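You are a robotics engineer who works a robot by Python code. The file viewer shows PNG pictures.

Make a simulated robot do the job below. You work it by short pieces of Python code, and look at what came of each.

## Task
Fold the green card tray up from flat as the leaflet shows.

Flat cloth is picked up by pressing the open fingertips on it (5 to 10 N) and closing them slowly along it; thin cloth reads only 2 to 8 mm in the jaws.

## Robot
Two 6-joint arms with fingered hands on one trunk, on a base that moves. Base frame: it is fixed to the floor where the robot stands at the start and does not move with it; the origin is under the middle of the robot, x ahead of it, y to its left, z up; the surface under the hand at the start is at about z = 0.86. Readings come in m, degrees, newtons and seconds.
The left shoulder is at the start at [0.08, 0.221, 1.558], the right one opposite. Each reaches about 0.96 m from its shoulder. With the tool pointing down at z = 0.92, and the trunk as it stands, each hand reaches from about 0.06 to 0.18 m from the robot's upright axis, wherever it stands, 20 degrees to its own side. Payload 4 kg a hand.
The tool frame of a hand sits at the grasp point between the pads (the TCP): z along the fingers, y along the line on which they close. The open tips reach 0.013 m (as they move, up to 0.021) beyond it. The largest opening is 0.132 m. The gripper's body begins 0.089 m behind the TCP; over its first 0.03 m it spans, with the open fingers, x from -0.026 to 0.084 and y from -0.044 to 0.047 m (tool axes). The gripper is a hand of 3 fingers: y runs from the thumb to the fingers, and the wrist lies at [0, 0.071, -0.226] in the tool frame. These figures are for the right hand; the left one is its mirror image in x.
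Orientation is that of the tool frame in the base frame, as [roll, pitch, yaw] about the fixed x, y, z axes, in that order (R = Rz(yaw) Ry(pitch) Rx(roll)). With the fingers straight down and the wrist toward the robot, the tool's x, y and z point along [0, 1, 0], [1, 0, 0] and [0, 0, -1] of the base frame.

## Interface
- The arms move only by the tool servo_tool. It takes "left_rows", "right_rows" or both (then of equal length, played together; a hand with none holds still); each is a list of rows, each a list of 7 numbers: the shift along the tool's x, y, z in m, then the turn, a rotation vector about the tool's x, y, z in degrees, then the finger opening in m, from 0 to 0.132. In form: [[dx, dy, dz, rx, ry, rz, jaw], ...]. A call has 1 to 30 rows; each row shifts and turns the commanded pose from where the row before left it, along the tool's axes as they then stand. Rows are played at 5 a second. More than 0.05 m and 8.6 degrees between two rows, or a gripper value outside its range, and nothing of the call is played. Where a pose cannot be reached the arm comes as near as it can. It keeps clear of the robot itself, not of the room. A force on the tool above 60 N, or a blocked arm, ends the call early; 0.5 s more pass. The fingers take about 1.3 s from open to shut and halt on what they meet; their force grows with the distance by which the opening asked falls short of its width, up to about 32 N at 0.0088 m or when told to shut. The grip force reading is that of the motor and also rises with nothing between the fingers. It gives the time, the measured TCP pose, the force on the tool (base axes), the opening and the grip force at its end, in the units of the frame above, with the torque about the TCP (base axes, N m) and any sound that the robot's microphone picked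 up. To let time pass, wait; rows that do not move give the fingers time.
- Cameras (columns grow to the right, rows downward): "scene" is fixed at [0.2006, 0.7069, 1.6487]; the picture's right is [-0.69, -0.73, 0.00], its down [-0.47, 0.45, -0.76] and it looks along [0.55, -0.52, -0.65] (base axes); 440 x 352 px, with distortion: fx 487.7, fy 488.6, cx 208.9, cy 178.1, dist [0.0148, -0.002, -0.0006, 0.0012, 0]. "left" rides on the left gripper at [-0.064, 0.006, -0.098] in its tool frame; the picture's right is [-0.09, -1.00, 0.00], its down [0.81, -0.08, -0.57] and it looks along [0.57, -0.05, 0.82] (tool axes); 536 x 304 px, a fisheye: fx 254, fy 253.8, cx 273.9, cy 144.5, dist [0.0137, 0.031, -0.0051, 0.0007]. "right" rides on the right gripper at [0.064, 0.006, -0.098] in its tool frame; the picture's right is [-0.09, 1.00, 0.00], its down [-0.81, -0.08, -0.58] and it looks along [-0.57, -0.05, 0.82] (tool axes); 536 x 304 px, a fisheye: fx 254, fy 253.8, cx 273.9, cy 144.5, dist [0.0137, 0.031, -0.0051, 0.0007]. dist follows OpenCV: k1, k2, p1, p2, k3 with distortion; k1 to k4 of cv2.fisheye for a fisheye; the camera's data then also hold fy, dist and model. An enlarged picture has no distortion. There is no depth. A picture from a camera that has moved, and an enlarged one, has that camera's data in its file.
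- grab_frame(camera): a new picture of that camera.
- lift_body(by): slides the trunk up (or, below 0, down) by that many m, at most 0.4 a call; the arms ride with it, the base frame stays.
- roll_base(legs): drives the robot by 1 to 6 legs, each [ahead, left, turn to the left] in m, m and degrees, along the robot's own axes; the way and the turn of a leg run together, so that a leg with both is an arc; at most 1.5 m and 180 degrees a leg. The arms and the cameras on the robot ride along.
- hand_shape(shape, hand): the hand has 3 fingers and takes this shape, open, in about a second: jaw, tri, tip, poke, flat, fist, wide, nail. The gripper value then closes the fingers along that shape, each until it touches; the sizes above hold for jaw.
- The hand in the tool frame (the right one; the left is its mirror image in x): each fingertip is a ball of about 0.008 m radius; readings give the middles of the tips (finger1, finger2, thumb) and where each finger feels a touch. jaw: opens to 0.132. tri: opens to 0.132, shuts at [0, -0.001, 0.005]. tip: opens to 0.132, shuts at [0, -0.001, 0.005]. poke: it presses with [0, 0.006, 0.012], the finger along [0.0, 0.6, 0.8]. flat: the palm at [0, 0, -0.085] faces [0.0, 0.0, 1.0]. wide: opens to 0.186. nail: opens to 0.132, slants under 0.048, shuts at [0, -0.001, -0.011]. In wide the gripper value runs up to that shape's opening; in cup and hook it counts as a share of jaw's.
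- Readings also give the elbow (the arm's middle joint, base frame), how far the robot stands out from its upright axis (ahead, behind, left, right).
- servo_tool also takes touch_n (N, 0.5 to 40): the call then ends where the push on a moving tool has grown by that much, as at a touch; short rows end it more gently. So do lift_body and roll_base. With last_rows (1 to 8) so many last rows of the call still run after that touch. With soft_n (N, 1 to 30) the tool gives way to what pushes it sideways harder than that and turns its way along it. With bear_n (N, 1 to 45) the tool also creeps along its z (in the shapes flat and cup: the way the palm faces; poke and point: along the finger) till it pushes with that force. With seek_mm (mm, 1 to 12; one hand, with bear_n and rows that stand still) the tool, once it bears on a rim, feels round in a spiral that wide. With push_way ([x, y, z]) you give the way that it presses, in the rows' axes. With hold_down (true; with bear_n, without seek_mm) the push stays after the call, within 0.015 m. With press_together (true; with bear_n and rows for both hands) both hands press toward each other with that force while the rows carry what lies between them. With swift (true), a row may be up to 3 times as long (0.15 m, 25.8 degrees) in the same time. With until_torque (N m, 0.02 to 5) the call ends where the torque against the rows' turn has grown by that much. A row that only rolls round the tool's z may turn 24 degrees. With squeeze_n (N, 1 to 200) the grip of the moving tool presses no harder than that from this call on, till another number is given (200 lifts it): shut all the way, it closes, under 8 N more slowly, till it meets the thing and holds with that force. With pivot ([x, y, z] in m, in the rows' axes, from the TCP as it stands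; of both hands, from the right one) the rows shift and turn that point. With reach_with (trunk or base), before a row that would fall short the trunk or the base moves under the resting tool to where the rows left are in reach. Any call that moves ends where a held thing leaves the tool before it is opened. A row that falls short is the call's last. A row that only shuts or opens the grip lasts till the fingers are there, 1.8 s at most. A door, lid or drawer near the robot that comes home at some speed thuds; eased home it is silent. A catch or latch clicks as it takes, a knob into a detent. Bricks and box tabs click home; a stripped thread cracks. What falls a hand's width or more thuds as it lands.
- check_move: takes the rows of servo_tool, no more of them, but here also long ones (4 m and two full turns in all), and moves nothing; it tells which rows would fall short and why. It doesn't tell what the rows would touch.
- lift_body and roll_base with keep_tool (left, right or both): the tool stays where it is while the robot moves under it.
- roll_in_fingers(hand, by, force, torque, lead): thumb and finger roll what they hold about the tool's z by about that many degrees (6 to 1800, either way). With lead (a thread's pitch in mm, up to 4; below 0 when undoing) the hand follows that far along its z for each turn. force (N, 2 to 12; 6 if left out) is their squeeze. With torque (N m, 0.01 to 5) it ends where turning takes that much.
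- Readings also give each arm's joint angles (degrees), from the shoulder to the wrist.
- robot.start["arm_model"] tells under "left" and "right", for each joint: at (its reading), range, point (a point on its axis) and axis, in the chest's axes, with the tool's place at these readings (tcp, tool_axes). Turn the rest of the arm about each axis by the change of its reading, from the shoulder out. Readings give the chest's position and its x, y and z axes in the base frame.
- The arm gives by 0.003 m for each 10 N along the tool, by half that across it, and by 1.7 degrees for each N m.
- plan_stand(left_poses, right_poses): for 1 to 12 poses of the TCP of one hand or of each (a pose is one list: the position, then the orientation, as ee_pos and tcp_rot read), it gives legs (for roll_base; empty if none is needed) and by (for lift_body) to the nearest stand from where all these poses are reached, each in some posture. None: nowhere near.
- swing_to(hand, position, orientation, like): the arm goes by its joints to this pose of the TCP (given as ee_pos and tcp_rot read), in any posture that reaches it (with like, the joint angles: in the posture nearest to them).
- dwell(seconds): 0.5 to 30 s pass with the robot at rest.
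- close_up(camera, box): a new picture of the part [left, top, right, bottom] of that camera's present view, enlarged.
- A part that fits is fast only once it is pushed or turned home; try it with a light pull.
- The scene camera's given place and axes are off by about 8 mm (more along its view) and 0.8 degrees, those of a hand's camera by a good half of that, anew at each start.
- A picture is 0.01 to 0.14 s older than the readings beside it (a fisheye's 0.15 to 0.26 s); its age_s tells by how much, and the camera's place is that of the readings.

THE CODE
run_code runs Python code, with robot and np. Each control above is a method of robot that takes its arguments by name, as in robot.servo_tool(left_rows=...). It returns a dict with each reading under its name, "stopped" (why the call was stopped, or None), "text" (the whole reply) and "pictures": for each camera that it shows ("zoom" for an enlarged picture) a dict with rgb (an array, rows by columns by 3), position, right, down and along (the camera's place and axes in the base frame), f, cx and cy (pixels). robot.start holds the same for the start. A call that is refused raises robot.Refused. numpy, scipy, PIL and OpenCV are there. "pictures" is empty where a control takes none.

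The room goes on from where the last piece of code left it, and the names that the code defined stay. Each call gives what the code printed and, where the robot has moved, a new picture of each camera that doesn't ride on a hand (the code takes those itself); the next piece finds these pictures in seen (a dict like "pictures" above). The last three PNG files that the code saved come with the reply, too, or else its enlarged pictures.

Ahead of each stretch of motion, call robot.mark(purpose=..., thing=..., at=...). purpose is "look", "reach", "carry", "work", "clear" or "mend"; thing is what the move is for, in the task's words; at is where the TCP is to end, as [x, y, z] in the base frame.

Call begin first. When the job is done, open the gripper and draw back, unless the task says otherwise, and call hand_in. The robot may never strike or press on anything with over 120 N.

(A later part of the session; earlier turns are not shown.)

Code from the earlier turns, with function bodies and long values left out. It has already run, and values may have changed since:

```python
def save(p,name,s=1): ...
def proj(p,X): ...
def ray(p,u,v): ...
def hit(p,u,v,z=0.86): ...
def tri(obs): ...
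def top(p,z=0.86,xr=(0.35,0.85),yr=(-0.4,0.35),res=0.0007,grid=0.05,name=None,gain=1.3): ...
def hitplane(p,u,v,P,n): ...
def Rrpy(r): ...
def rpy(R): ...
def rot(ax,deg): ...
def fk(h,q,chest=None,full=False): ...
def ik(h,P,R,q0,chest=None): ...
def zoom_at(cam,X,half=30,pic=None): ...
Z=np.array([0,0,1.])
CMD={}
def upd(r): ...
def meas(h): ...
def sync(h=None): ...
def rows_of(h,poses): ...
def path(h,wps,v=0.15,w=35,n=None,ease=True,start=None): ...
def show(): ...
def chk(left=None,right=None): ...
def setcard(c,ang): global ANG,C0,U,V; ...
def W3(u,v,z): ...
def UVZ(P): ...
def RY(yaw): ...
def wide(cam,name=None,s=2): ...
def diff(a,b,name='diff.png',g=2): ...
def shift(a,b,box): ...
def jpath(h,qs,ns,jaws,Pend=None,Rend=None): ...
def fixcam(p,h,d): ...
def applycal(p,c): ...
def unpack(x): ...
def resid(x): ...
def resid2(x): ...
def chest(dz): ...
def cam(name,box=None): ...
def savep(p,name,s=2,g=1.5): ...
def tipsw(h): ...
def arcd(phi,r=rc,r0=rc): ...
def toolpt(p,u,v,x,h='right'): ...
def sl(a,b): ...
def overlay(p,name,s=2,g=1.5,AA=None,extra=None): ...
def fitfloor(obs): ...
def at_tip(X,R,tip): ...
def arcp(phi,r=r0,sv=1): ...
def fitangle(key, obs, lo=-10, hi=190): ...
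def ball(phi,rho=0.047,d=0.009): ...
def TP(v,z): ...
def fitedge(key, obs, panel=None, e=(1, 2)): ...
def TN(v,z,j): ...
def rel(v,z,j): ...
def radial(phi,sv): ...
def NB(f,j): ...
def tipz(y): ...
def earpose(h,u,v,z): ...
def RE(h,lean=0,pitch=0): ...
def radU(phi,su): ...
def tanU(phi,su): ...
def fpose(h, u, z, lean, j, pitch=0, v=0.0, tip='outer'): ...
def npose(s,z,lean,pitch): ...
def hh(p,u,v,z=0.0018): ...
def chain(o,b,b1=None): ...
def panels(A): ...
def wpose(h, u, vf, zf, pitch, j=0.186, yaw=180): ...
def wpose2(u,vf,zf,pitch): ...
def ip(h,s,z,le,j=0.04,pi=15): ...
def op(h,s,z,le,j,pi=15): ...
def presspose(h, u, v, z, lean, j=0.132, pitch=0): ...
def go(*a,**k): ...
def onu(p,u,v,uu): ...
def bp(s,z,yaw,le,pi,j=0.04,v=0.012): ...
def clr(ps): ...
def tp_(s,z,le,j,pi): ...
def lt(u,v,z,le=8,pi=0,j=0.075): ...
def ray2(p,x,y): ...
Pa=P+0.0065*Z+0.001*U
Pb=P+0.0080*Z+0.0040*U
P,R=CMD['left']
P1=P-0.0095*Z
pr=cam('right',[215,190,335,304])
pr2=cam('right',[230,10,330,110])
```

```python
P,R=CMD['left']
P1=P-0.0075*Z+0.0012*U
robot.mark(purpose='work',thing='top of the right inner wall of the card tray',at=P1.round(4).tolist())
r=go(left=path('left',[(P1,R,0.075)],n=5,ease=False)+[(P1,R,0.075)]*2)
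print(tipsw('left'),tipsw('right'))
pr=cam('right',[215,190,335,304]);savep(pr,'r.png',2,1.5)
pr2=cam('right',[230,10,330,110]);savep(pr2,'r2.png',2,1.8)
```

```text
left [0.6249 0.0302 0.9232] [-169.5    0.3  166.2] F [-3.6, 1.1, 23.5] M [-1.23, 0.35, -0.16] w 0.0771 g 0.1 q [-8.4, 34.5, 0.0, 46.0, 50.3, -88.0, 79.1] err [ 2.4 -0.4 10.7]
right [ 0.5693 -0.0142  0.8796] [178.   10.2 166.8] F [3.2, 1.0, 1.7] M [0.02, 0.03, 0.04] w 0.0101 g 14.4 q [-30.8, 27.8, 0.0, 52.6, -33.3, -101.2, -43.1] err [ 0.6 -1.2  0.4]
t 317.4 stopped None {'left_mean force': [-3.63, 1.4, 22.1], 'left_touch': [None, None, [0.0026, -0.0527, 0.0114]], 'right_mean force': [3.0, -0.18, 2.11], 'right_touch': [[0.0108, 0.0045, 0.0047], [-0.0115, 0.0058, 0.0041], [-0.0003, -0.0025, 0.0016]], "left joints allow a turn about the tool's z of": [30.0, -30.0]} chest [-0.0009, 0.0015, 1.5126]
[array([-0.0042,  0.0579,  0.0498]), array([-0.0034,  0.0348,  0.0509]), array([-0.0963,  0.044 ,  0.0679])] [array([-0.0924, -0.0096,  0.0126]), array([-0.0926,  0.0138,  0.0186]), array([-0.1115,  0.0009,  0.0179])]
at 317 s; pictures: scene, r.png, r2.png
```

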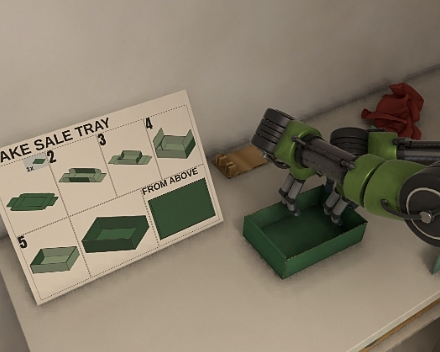

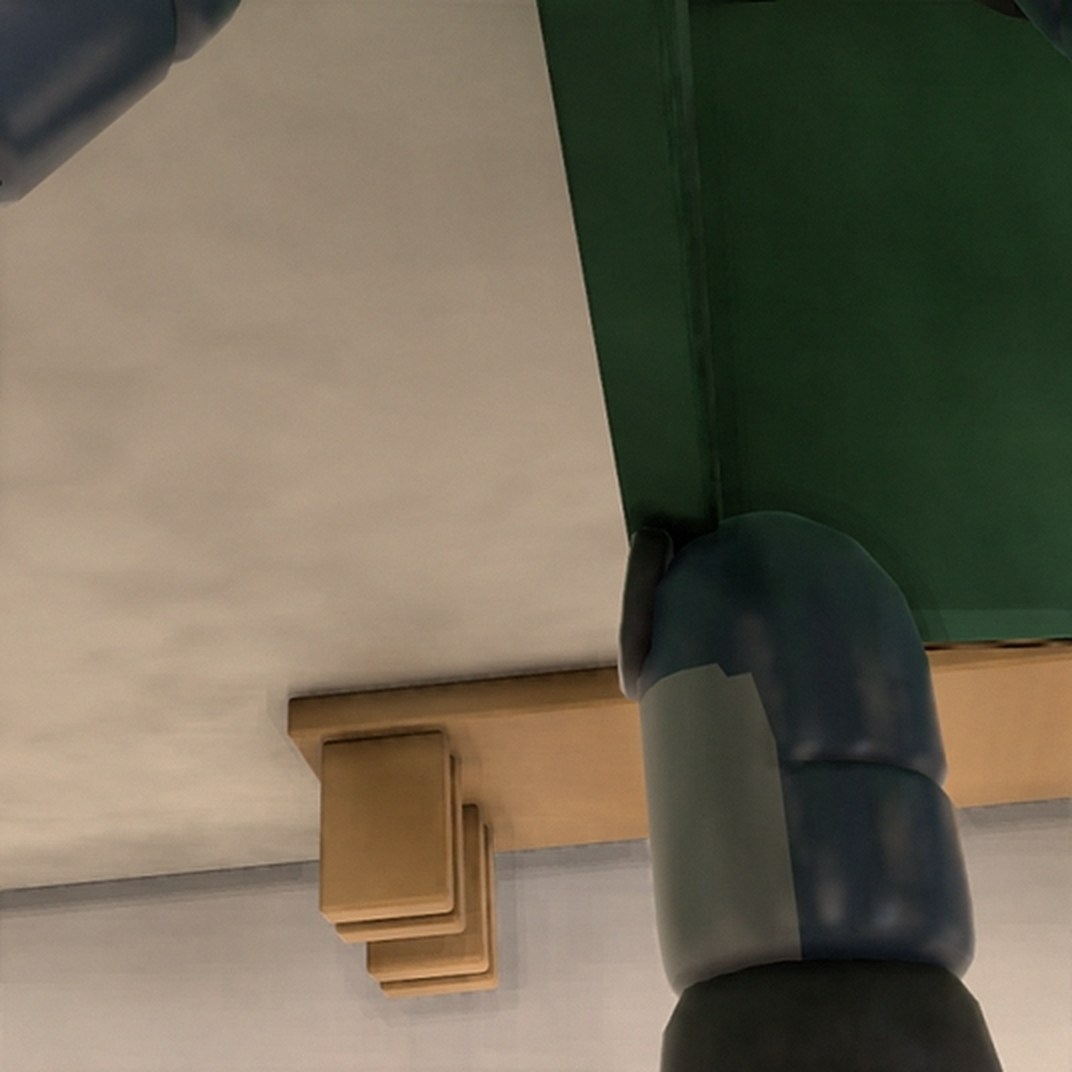

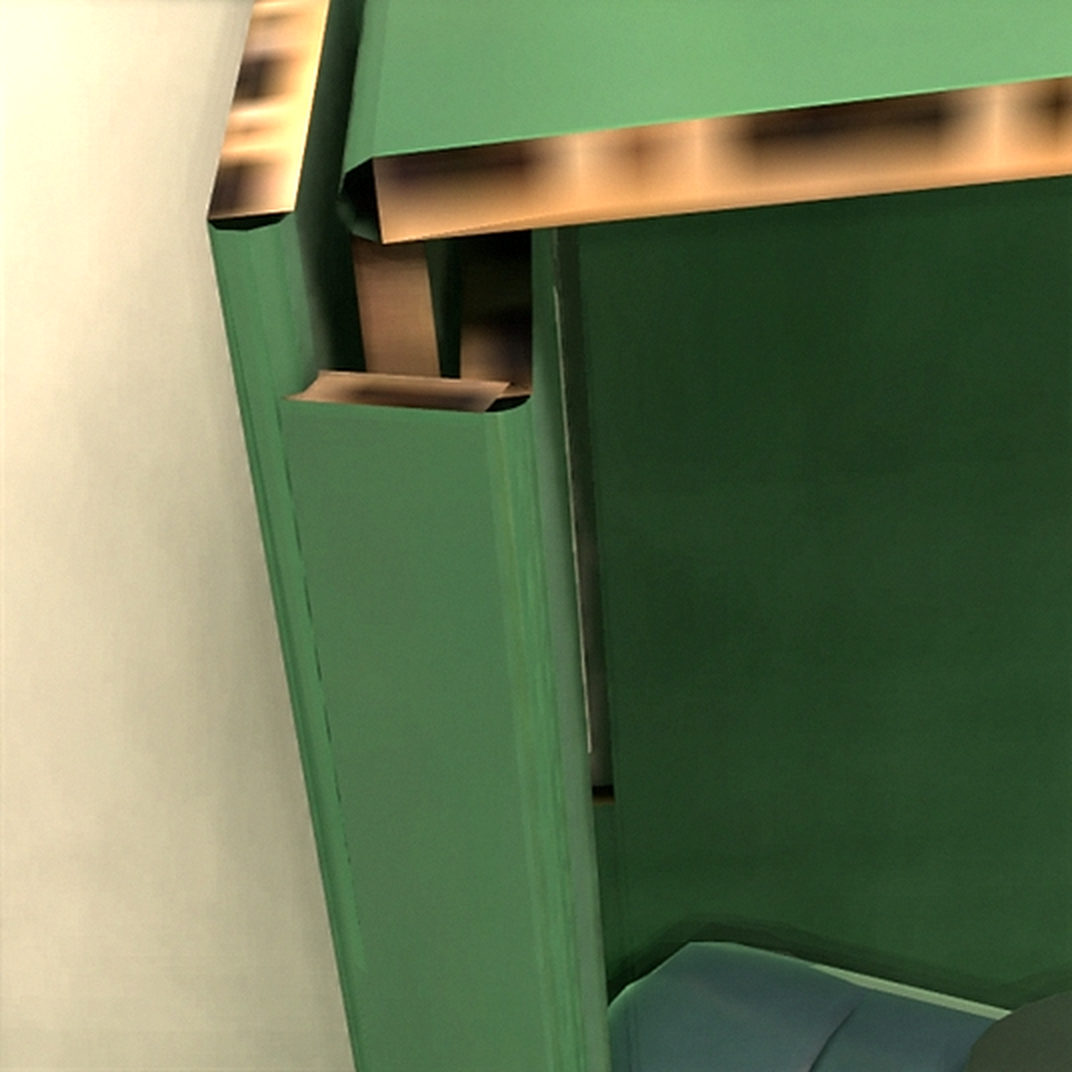

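```python
pr3=cam('right',[262,20,306,95]);savep(pr3,'r.png',2,2.6)
ps=cam('scene',[290,170,380,260]);savep(ps,'s.png',2,2.0)
pl=cam('left',[260,80,370,200]);savep(pl,'l.png',2,2.5)
print(r['text'][-1200:])
```

```text
1.4, 22.1]
left_moment: [-1.23, 0.35, -0.16]
left_width: 0.0771
left_finger_force: 0.1
left_shape: jaw
left_fingertips: [[-0.0122, 0.0452, 0.0053], [0.0109, 0.0455, 0.004], [0.0005, -0.0488, 0.0043]]
left_touch: [-, -, [0.0026, -0.0527, 0.0114]]
left_joint angles: [-8.4, 34.5, 0.0, 46.0, 50.3, -88.0, 79.1]
left_elbow: [0.3235, 0.1866, 1.2265]
right_ee_pos: [0.5693, -0.0142, 0.8796]
right_tcp_rot: [178.0, 10.2, 166.8]
right_contact_force: [3.2, 1.0, 1.7]
right_mean force: [3.0, -0.18, 2.11]
right_moment: [0.02, 0.03, 0.04]
right_width: 0.0101
right_finger_force: 14.4
right_shape: wide
right_fingertips: [[0.0118, 0.0109, 0.0054], [-0.0123, 0.0108, 0.0036], [0.0005, -0.0081, 0.0014]]
right_touch: [[0.0108, 0.0045, 0.0047], [-0.0115, 0.0058, 0.0041], [-0.0003, -0.0025, 0.0016]]
right_joint angles: [-30.8, 27.8, 0.0, 52.6, -33.3, -101.2, -43.1]
right_elbow: [0.2612, -0.1133, 1.194]
left joints allow a turn about the tool's z of: [30.0, -30.0]
trunk travel left (down, up): [-0.765, 0.075]
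robot x, y, heading: [-0.001, 0.0042, 0.1]
stands out: [0.719, 0.29, 0.303, 0.318]
chest position: [-0.0009, 0.0015, 1.5126]
chest axes: [[1.0, 0.0, -0.0006], [0.0, 1.0, -0.0006], [0.0006, 0.0006, 1.0]]
at 317 s; pictures: r.png, s.png, l.png
```

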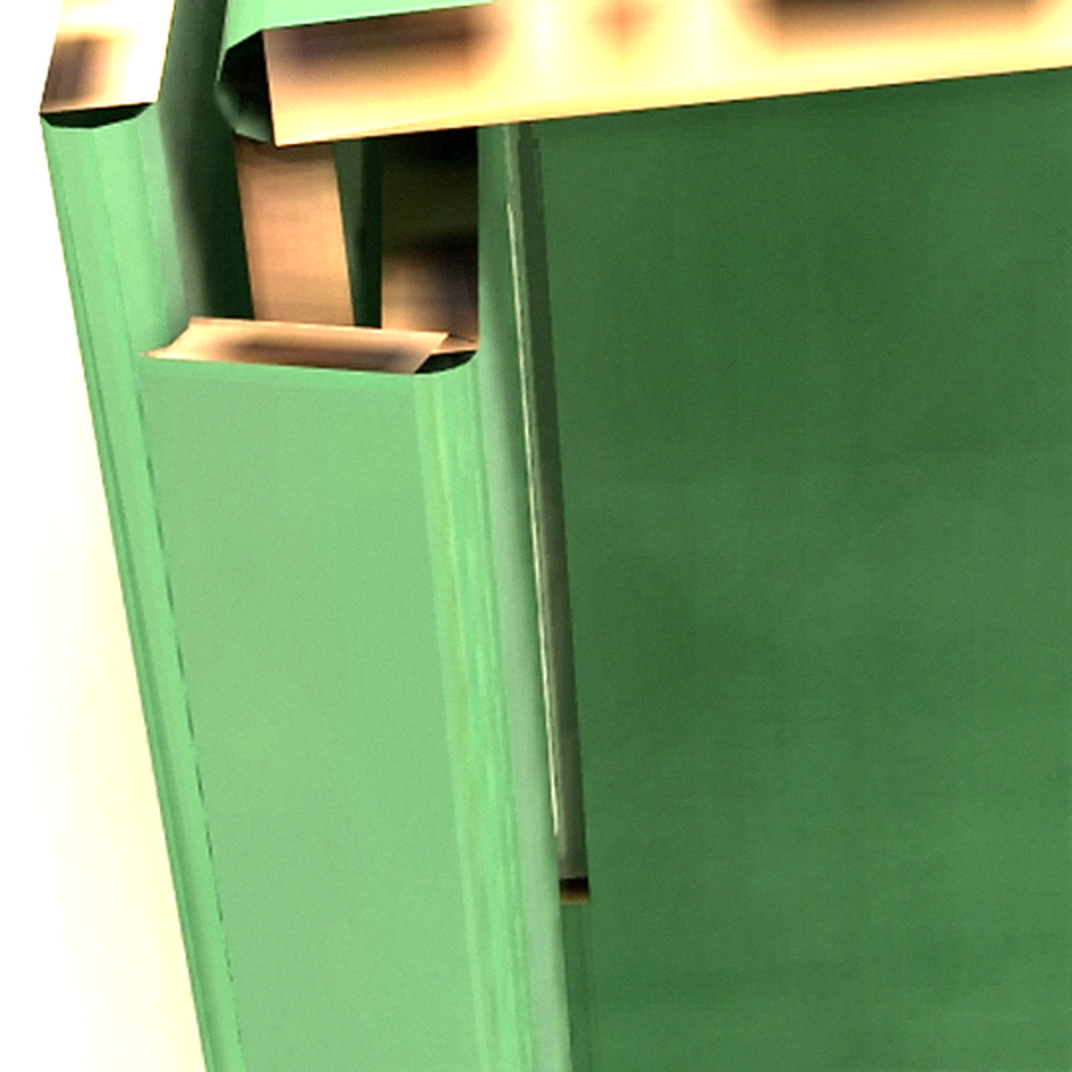

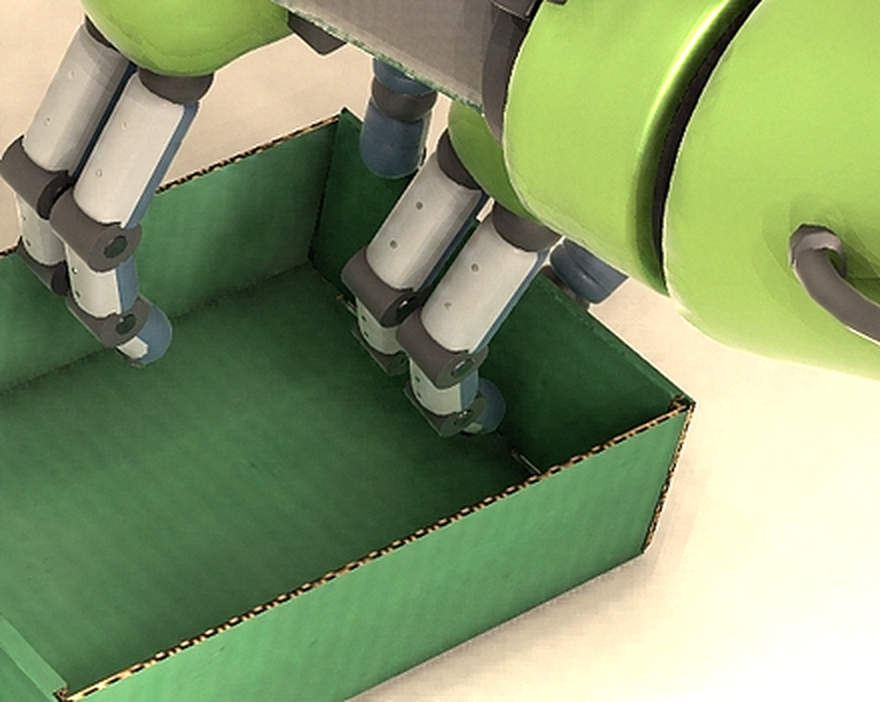

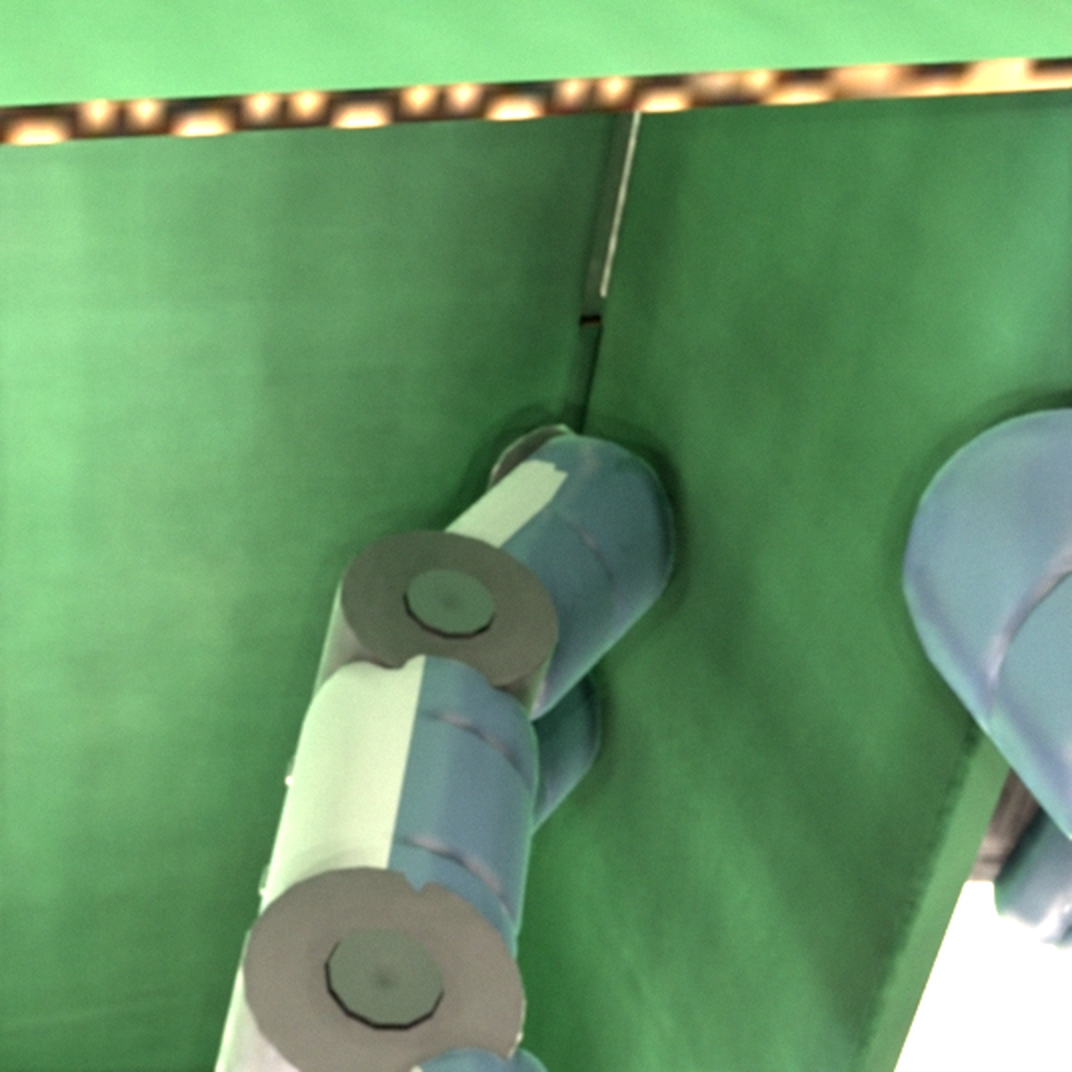

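```python
P,R=CMD['left']
P1=P+0.0015*U
robot.mark(purpose='work',thing='top of the right inner wall of the card tray',at=P1.round(4).tolist())
L=path('left',[(P1,R,0.075)],n=3,ease=False)+[(P1,R,0.075)]*3
r=go(left=L,right=[(CMD['right'][0],CMD['right'][1],0.0)]*6,squeeze_n=6)
print(tipsw('left'),tipsw('right'))
pr=cam('right',[215,190,335,304]);savep(pr,'r.png',2,1.5)
pr2=cam('right',[230,10,330,110]);savep(pr2,'r2.png',2,1.8)
pl=cam('left',[260,80,370,200]);savep(pl,'l.png',2,2.5)
```

```text
left [0.6251 0.0303 0.9235] [-1.693e+02  1.000e-01  1.662e+02] F [-4.9, -2.3, 24.6] M [-1.21, 0.43, -0.22] w 0.0746 g 0.0 q [-8.3, 34.8, 0.0, 45.5, 50.4, -88.1, 78.9] err [ 2.2 -1.7 11. ]
right [ 0.5689 -0.014   0.8794] [178.1  10.1 166.8] F [2.8, 1.9, 1.0] M [0.01, 0.0, 0.01] w 0.0105 g 6.2 q [-30.8, 27.9, 0.0, 52.4, -33.3, -101.1, -43.0] err [ 0.2 -1.   0.2]
t 318.8 stopped None {'left_mean force': [-5.6, -1.72, 24.28], 'left_touch': [None, None, [0.0038, -0.0495, 0.013]], 'right_mean force': [2.45, 1.61, 1.24], 'right_touch': [[0.0103, 0.0053, 0.0042], [-0.0121, 0.0059, 0.004], [-0.0005, -0.001, 0.0018]], "left joints allow a turn about the tool's z of": [30.0, -30.0], "right joints allow a turn about the tool's z of": [220.0, -120.0]} chest [-0.0013, 0.0012, 1.5126]
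[array([-0.0041,  0.058 ,  0.0499]), array([-0.0033,  0.0349,  0.0511]), array([-0.0944,  0.044 ,  0.068 ])] [array([-0.0918, -0.0099,  0.0125]), array([-0.0909,  0.013 ,  0.0183]), array([-0.1121,  0.0011,  0.0174])]
at 319 s; pictures: scene, r.png, r2.png, l.png
```

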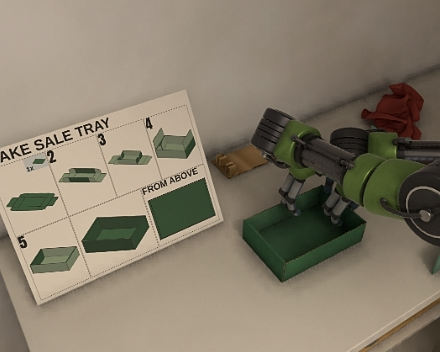

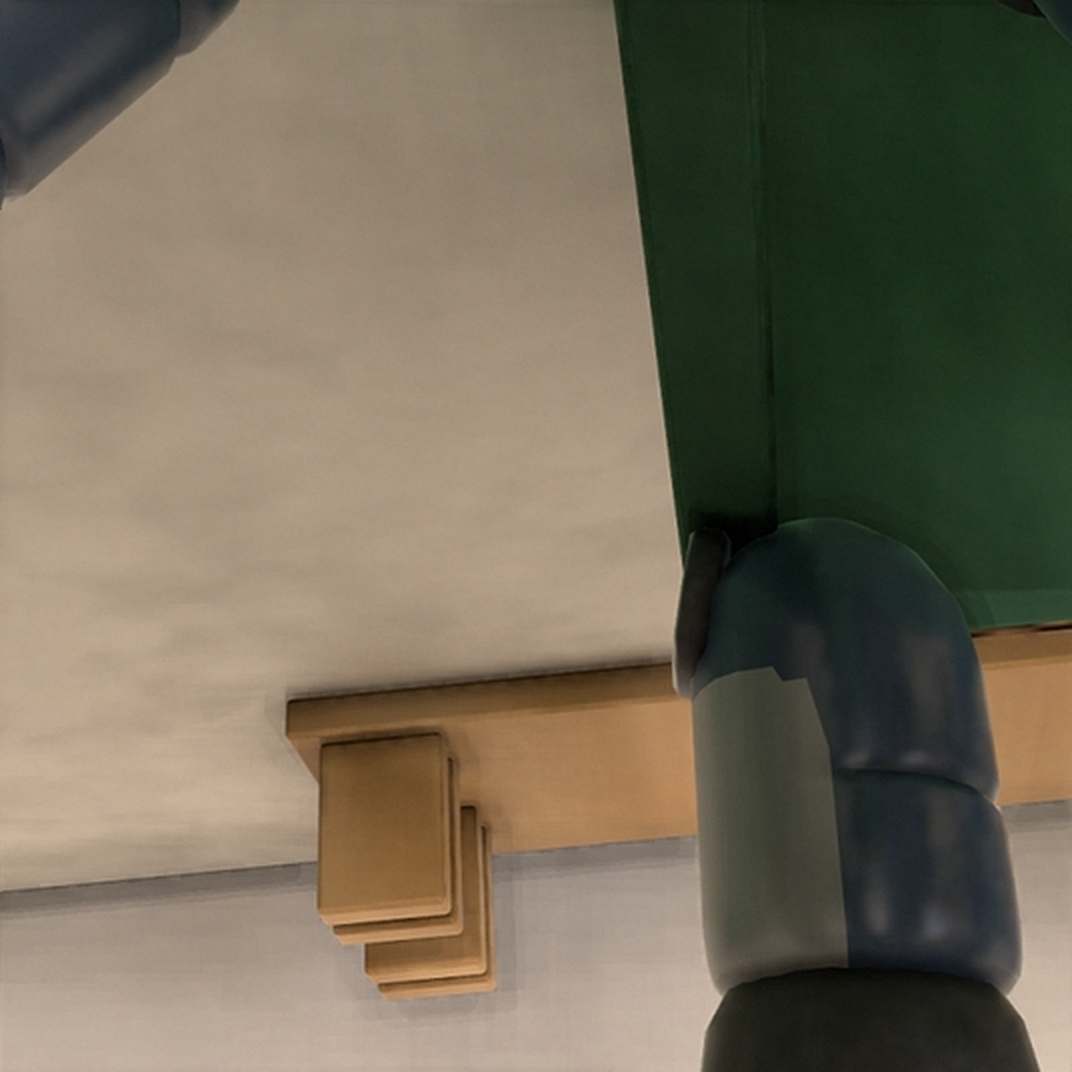

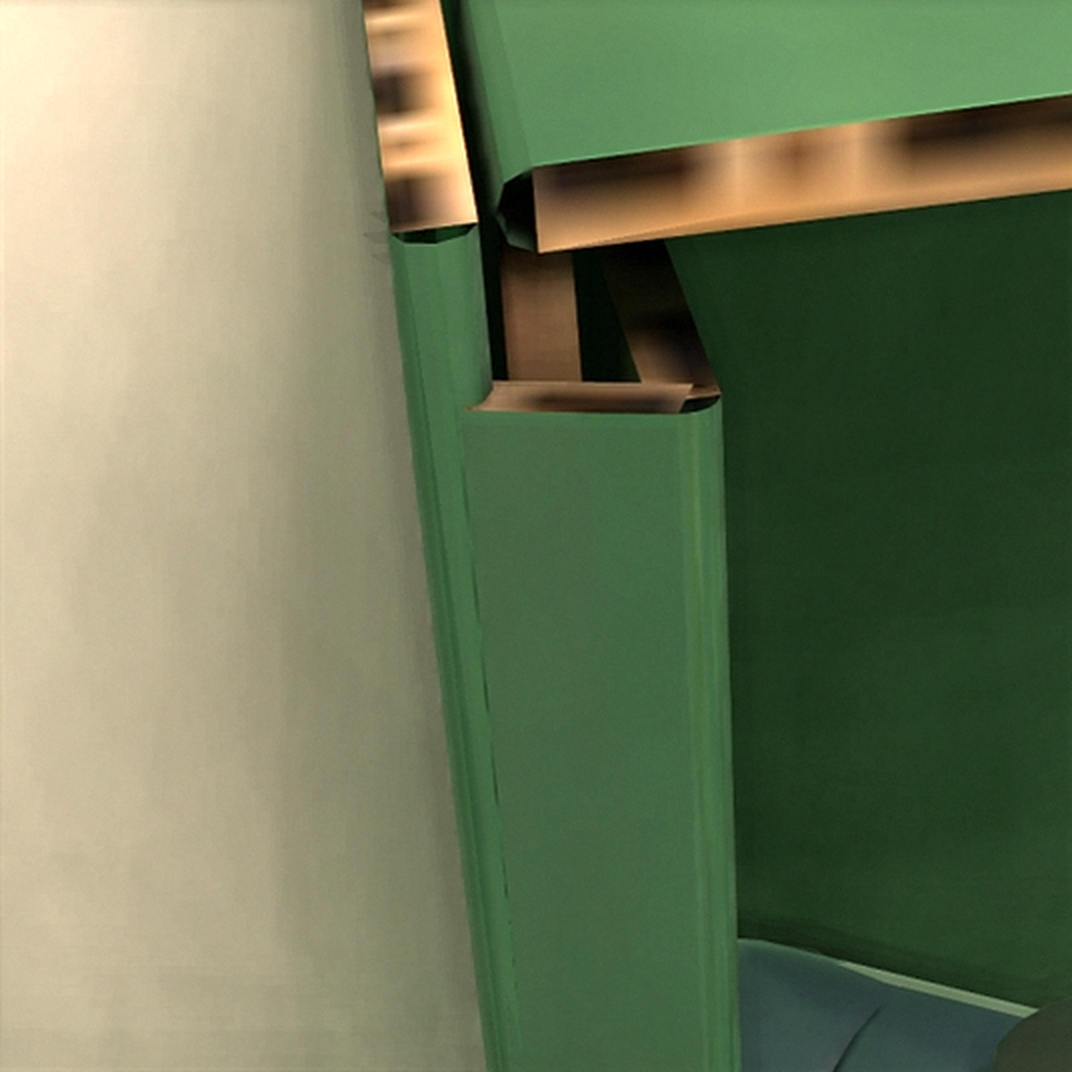

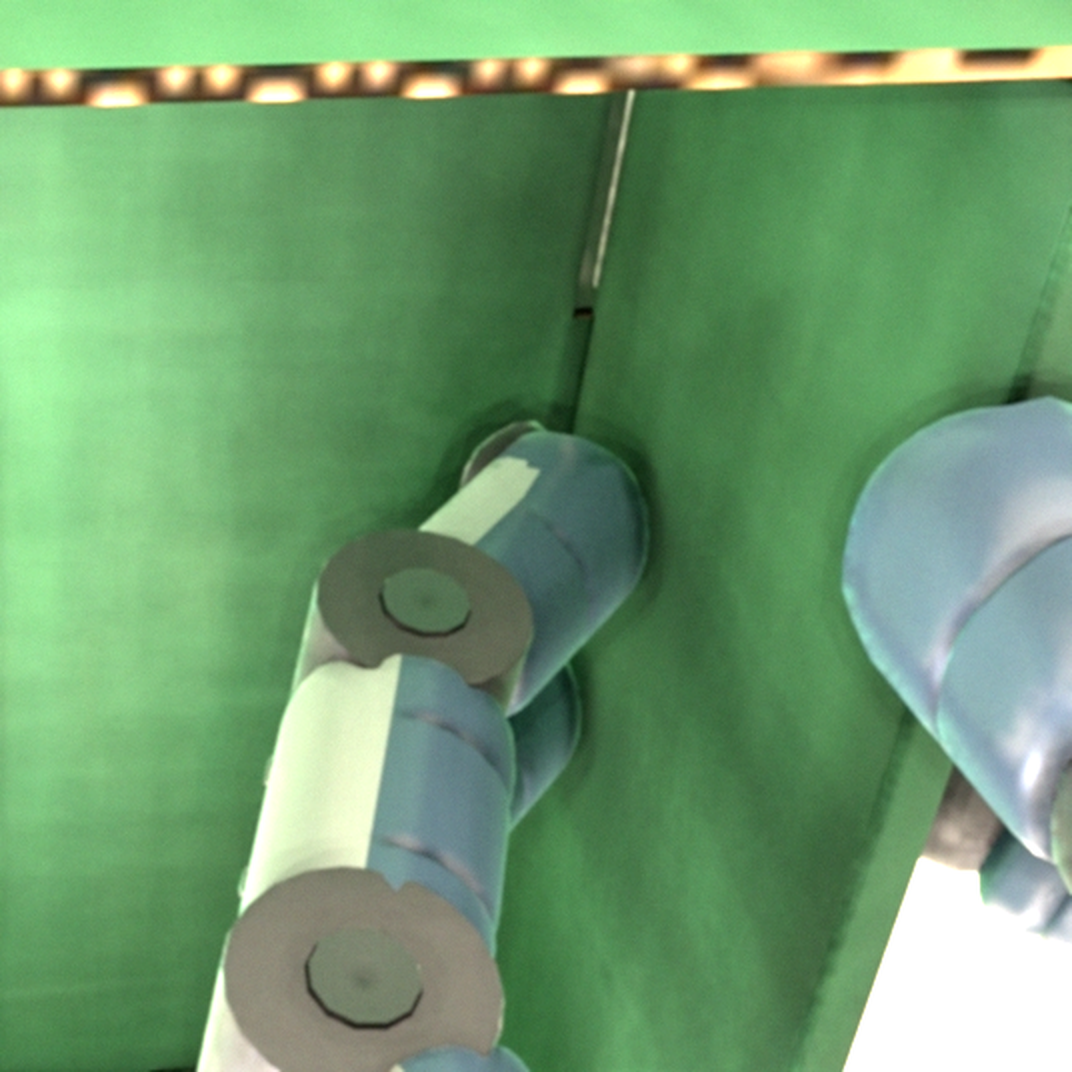

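```python
pr=cam('right',[280,232,320,262]);savep(pr,'r.png',2,3.0)
pl=cam('left',[304,88,340,128]);savep(pl,'l.png',2,2.8)
ps=cam('scene',[328,205,362,235]);savep(ps,'s.png',2,2.5)
```

```text
at 319 s; pictures: r.png, l.png, s.png
```

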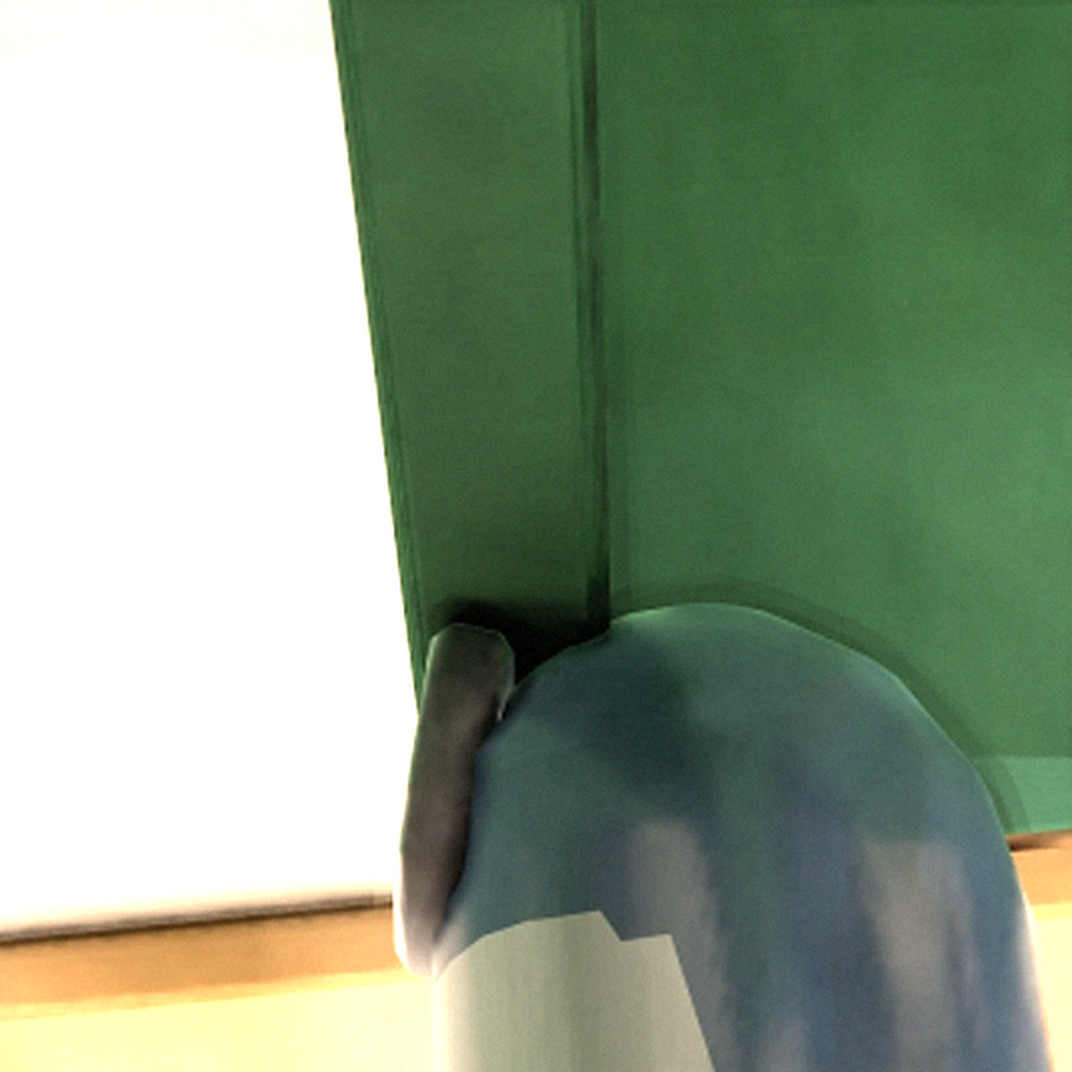

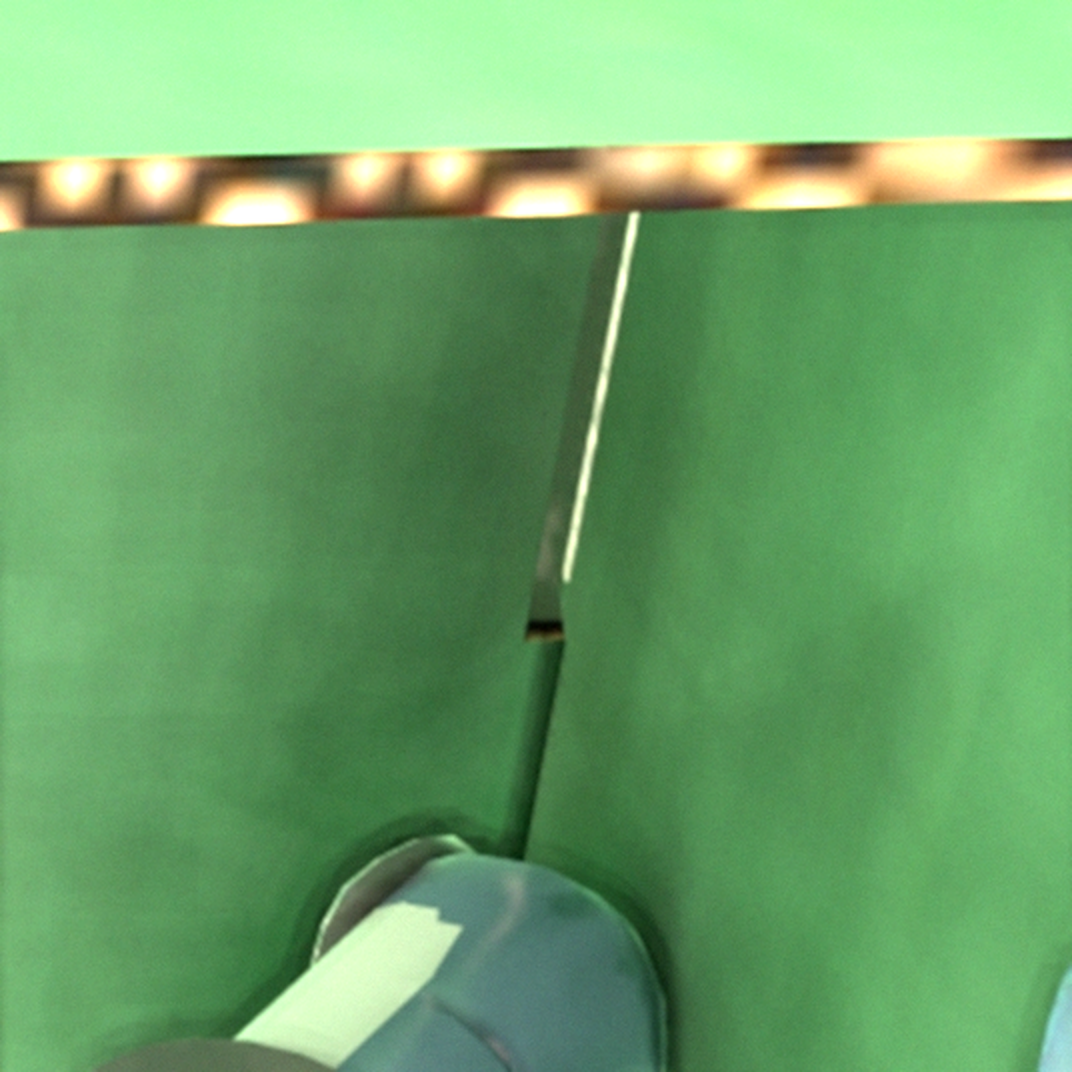

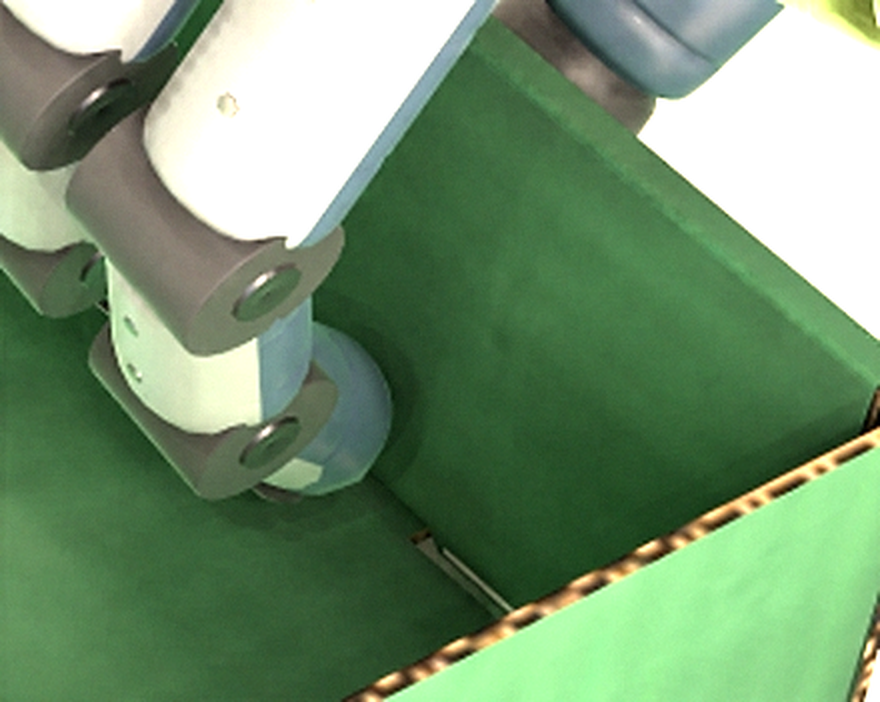

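```python
def tilt(h,deg,tip,dP,yaw=0,n=5,j=0.075):
    P,R=CMD[h];X=P+R@np.array(tip);out=[]
    for k in range(1,n+1):
        s=k/n;Rk=rot(Z,yaw*s)@rot(V,-deg*s)@R
        out.append((X+dP*s-Rk@np.array(tip),Rk,j))
    return out
L=tilt('left',8,[0,-0.0495,0.012],-0.001*U-0.0015*V,yaw=-2)
print(UVZ(L[-1][0]+L[-1][1]@np.array([-0.012,0.045,0.005])),UVZ(CMD['left'][0]+CMD['left'][1]@np.array([-0.012,0.045,0.005])))
L2=tilt('left',16,[0,-0.0495,0.012],-0.001*U-0.0015*V,yaw=-4)
chk(left=L2)
```

```text
[-0.00581255  0.05663112  0.02802689] [-0.00248937  0.05490541  0.04111189]
left hand would fall short: row 5 (row 5: the arm is stretched; short by 0.004 m and 3.0 degrees; the last pose is in reach with the trunk moved by -0.15 m; with reach_with the robot looks for a place from which the rows are in reach)
left fingertips at the last pose, as now bent (base frame): [[0.648, 0.063, 0.875], [0.625, 0.07, 0.875], [0.612, -0.013, 0.913]]
at 319 s; pictures: scene
```

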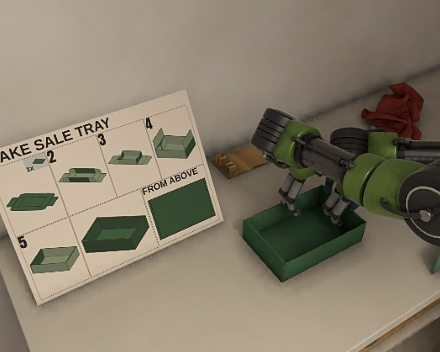

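```python
for dg,yw in ((10,2.5),(13,3),(16,3)):
    L=tilt('left',dg,[0,-0.0495,0.012],-0.001*U-0.0015*V,yaw=yw)
    print(dg,UVZ(L[-1][0]+L[-1][1]@np.array([-0.012,0.045,0.005])).round(4));chk(left=L)
```

```text
10 [-0.0056  0.0494  0.0248]
every row is in reach
left fingertips at the last pose, as now bent (base frame): [[0.639, 0.069, 0.884], [0.616, 0.074, 0.884], [0.611, -0.014, 0.914]]
13 [-0.0069  0.0486  0.02  ]
every row is in reach
left fingertips at the last pose, as now bent (base frame): [[0.638, 0.068, 0.879], [0.615, 0.073, 0.879], [0.611, -0.014, 0.913]]
16 [-0.0084  0.0487  0.0153]
every row is in reach
left fingertips at the last pose, as now bent (base frame): [[0.638, 0.067, 0.875], [0.615, 0.071, 0.875], [0.611, -0.013, 0.913]]
at 319 s; pictures: scene
```

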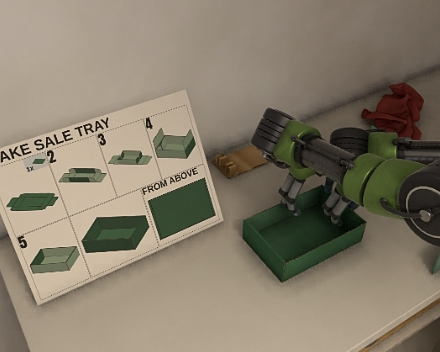

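```python
L=tilt('left',10,[0,-0.0495,0.012],-0.0012*U-0.001*V,yaw=2.5,n=6)
robot.mark(purpose='work',thing='top of the right inner wall of the card tray',at=L[-1][0].round(4).tolist())
r=go(left=L+[L[-1]]*2)
print(tipsw('left'),tipsw('right'))
pr=cam('right',[215,190,335,304]);savep(pr,'r.png',2,1.5)
pr2=cam('right',[230,10,330,110]);savep(pr2,'r2.png',2,1.8)
ps=cam('scene',[328,205,362,235]);savep(ps,'s.png',2,2.5)
```

```text
left [0.6223 0.0307 0.9146] [-159.6    0.4  168.8] F [-3.4, -0.1, 21.7] M [-1.1, 0.28, -0.22] w 0.0761 g 0.1 q [-4.9, 36.1, 0.0, 37.9, 59.9, -87.2, 72.7] err [ 2.8 -0.9 11. ]
right [ 0.5683 -0.0137  0.8787] [178.1  10.  166.8] F [2.5, 1.0, 1.7] M [0.02, -0.03, 0.0] w 0.009 g 6.4 q [-30.8, 27.8, 0.0, 52.6, -33.3, -101.2, -43.1] err [-0.4 -0.7 -0.5]
t 320.7 stopped None {'left_mean force': [-3.44, 0.53, 21.82], 'left_touch': [None, None, [0.0013, -0.0507, 0.0125]], 'right_mean force': [2.36, 0.74, 0.82], 'right_touch': [[0.0114, 0.0044, 0.0051], [-0.0124, 0.0061, 0.0052], [0.0005, -0.0006, 0.0023]], "left joints allow a turn about the tool's z of": [20.0, -60.0]} chest [-0.0006, 0.0015, 1.5126]
[array([-0.0068,  0.0534,  0.034 ]), array([-0.0068,  0.0303,  0.0349]), array([-0.0932,  0.0431,  0.0669])] [array([-0.0916, -0.0106,  0.0118]), array([-0.0911,  0.0128,  0.0166]), array([-0.1113,  0.0005,  0.017 ])]
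at 321 s; pictures: scene, r.png, r2.png, s.png
```

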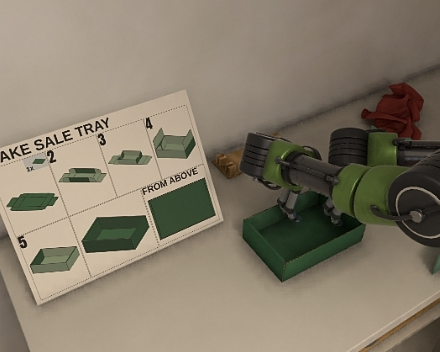

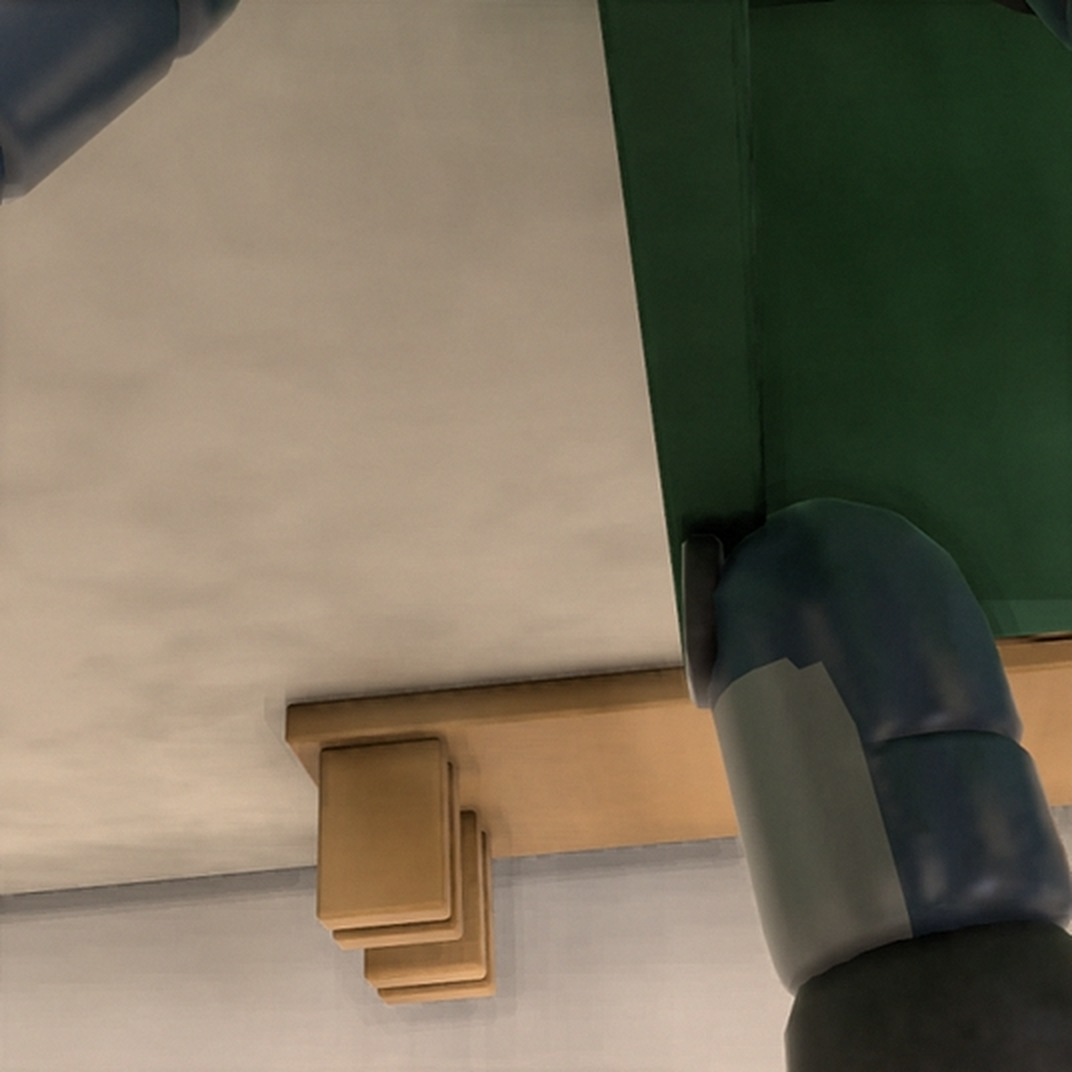

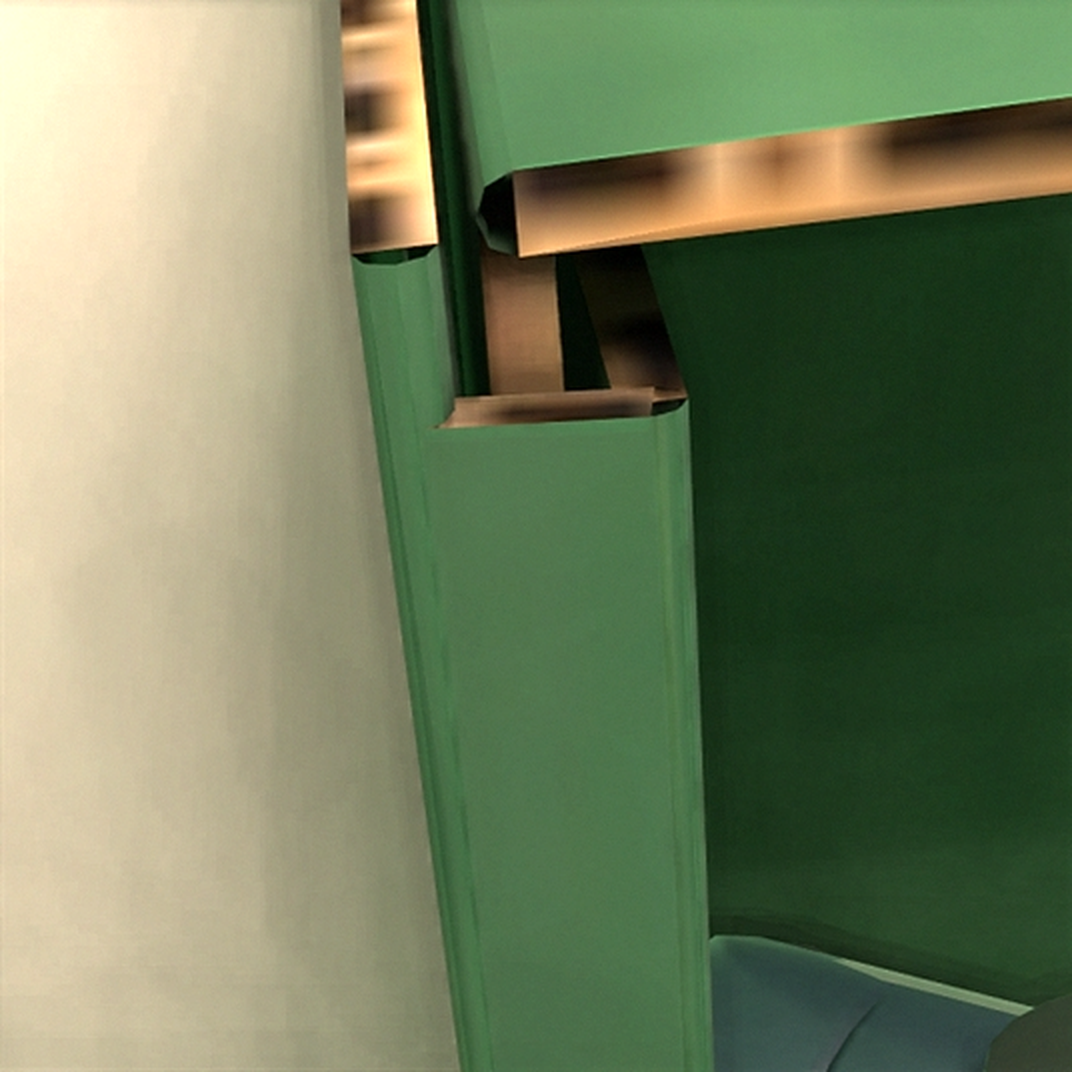

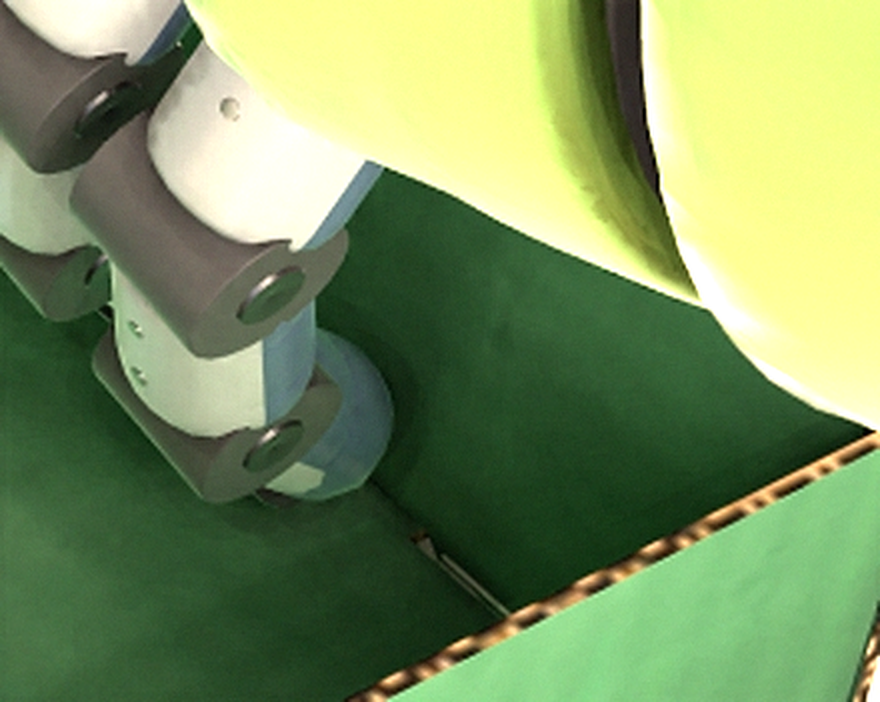

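```python
L=tilt('left',8,[0,-0.0495,0.012],-0.0005*U-0.0005*V-0.001*Z,yaw=2,n=5)
print(UVZ(L[-1][0]+L[-1][1]@np.array([-0.012,0.045,0.005])).round(4))
c=chk(left=L)
if 'every row is in reach' in c['text']:
    robot.mark(purpose='work',thing='top of the right inner wall of the card tray',at=L[-1][0].round(4).tolist())
    r=go(left=L+[L[-1]]*2)
    print(tipsw('left'),tipsw('right'))
    pr=cam('right',[215,190,335,304]);savep(pr,'r.png',2,1.5)
    pr2=cam('right',[230,10,330,110]);savep(pr2,'r2.png',2,1.8)
    pl=cam('left',[260,40,400,200]);savep(pl,'l.png',2,2.5)
```

```text
[-0.0102  0.0463  0.0112]
every row is in reach
left fingertips at the last pose, as now bent (base frame): [[0.635, 0.066, 0.87], [0.612, 0.069, 0.871], [0.611, -0.014, 0.912]]
left [0.6197 0.0292 0.9059] [-151.6    0.   171. ] F [-1.9, 0.5, 22.3] M [-1.09, 0.15, -0.13] w 0.0762 g 0.1 q [-2.5, 40.4, 0.0, 24.3, 67.7, -86.3, 64.1] err [ 2.8 -1.3 10.3]
right [ 0.5681 -0.0139  0.8784] [178.1   9.9 167. ] F [1.8, -0.1, 0.4] M [-0.01, 0.01, 0.02] w 0.0096 g 6.3 q [-30.9, 27.7, 0.0, 52.6, -33.3, -101.3, -43.1] err [-0.6 -0.9 -0.8]
t 322.6 stopped None {'left_mean force': [-1.81, 0.41, 21.68], 'left_touch': [None, None, [-0.0001, -0.0525, 0.0132]], 'right_mean force': [1.99, 0.09, 0.47], 'right_touch': [[0.0109, 0.0046, 0.0045], [-0.0124, 0.0053, 0.0051], [0.0, -0.0015, 0.0018]], "left joints allow a turn about the tool's z of": [0.0, -80.0], 'heard': 'click, click'} chest [0.0018, 0.0015, 1.5125]
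SOUND ['heard: click, click']
[array([-0.0117,  0.0498,  0.0197]), array([-0.0125,  0.0267,  0.0207]), array([-0.0939,  0.0437,  0.0654])] [array([-0.0919, -0.0108,  0.0116]), array([-0.0913,  0.0126,  0.0163]), array([-0.1123,  0.0007,  0.0162])]
at 323 s; pictures: scene, r.png, r2.png, l.png
```

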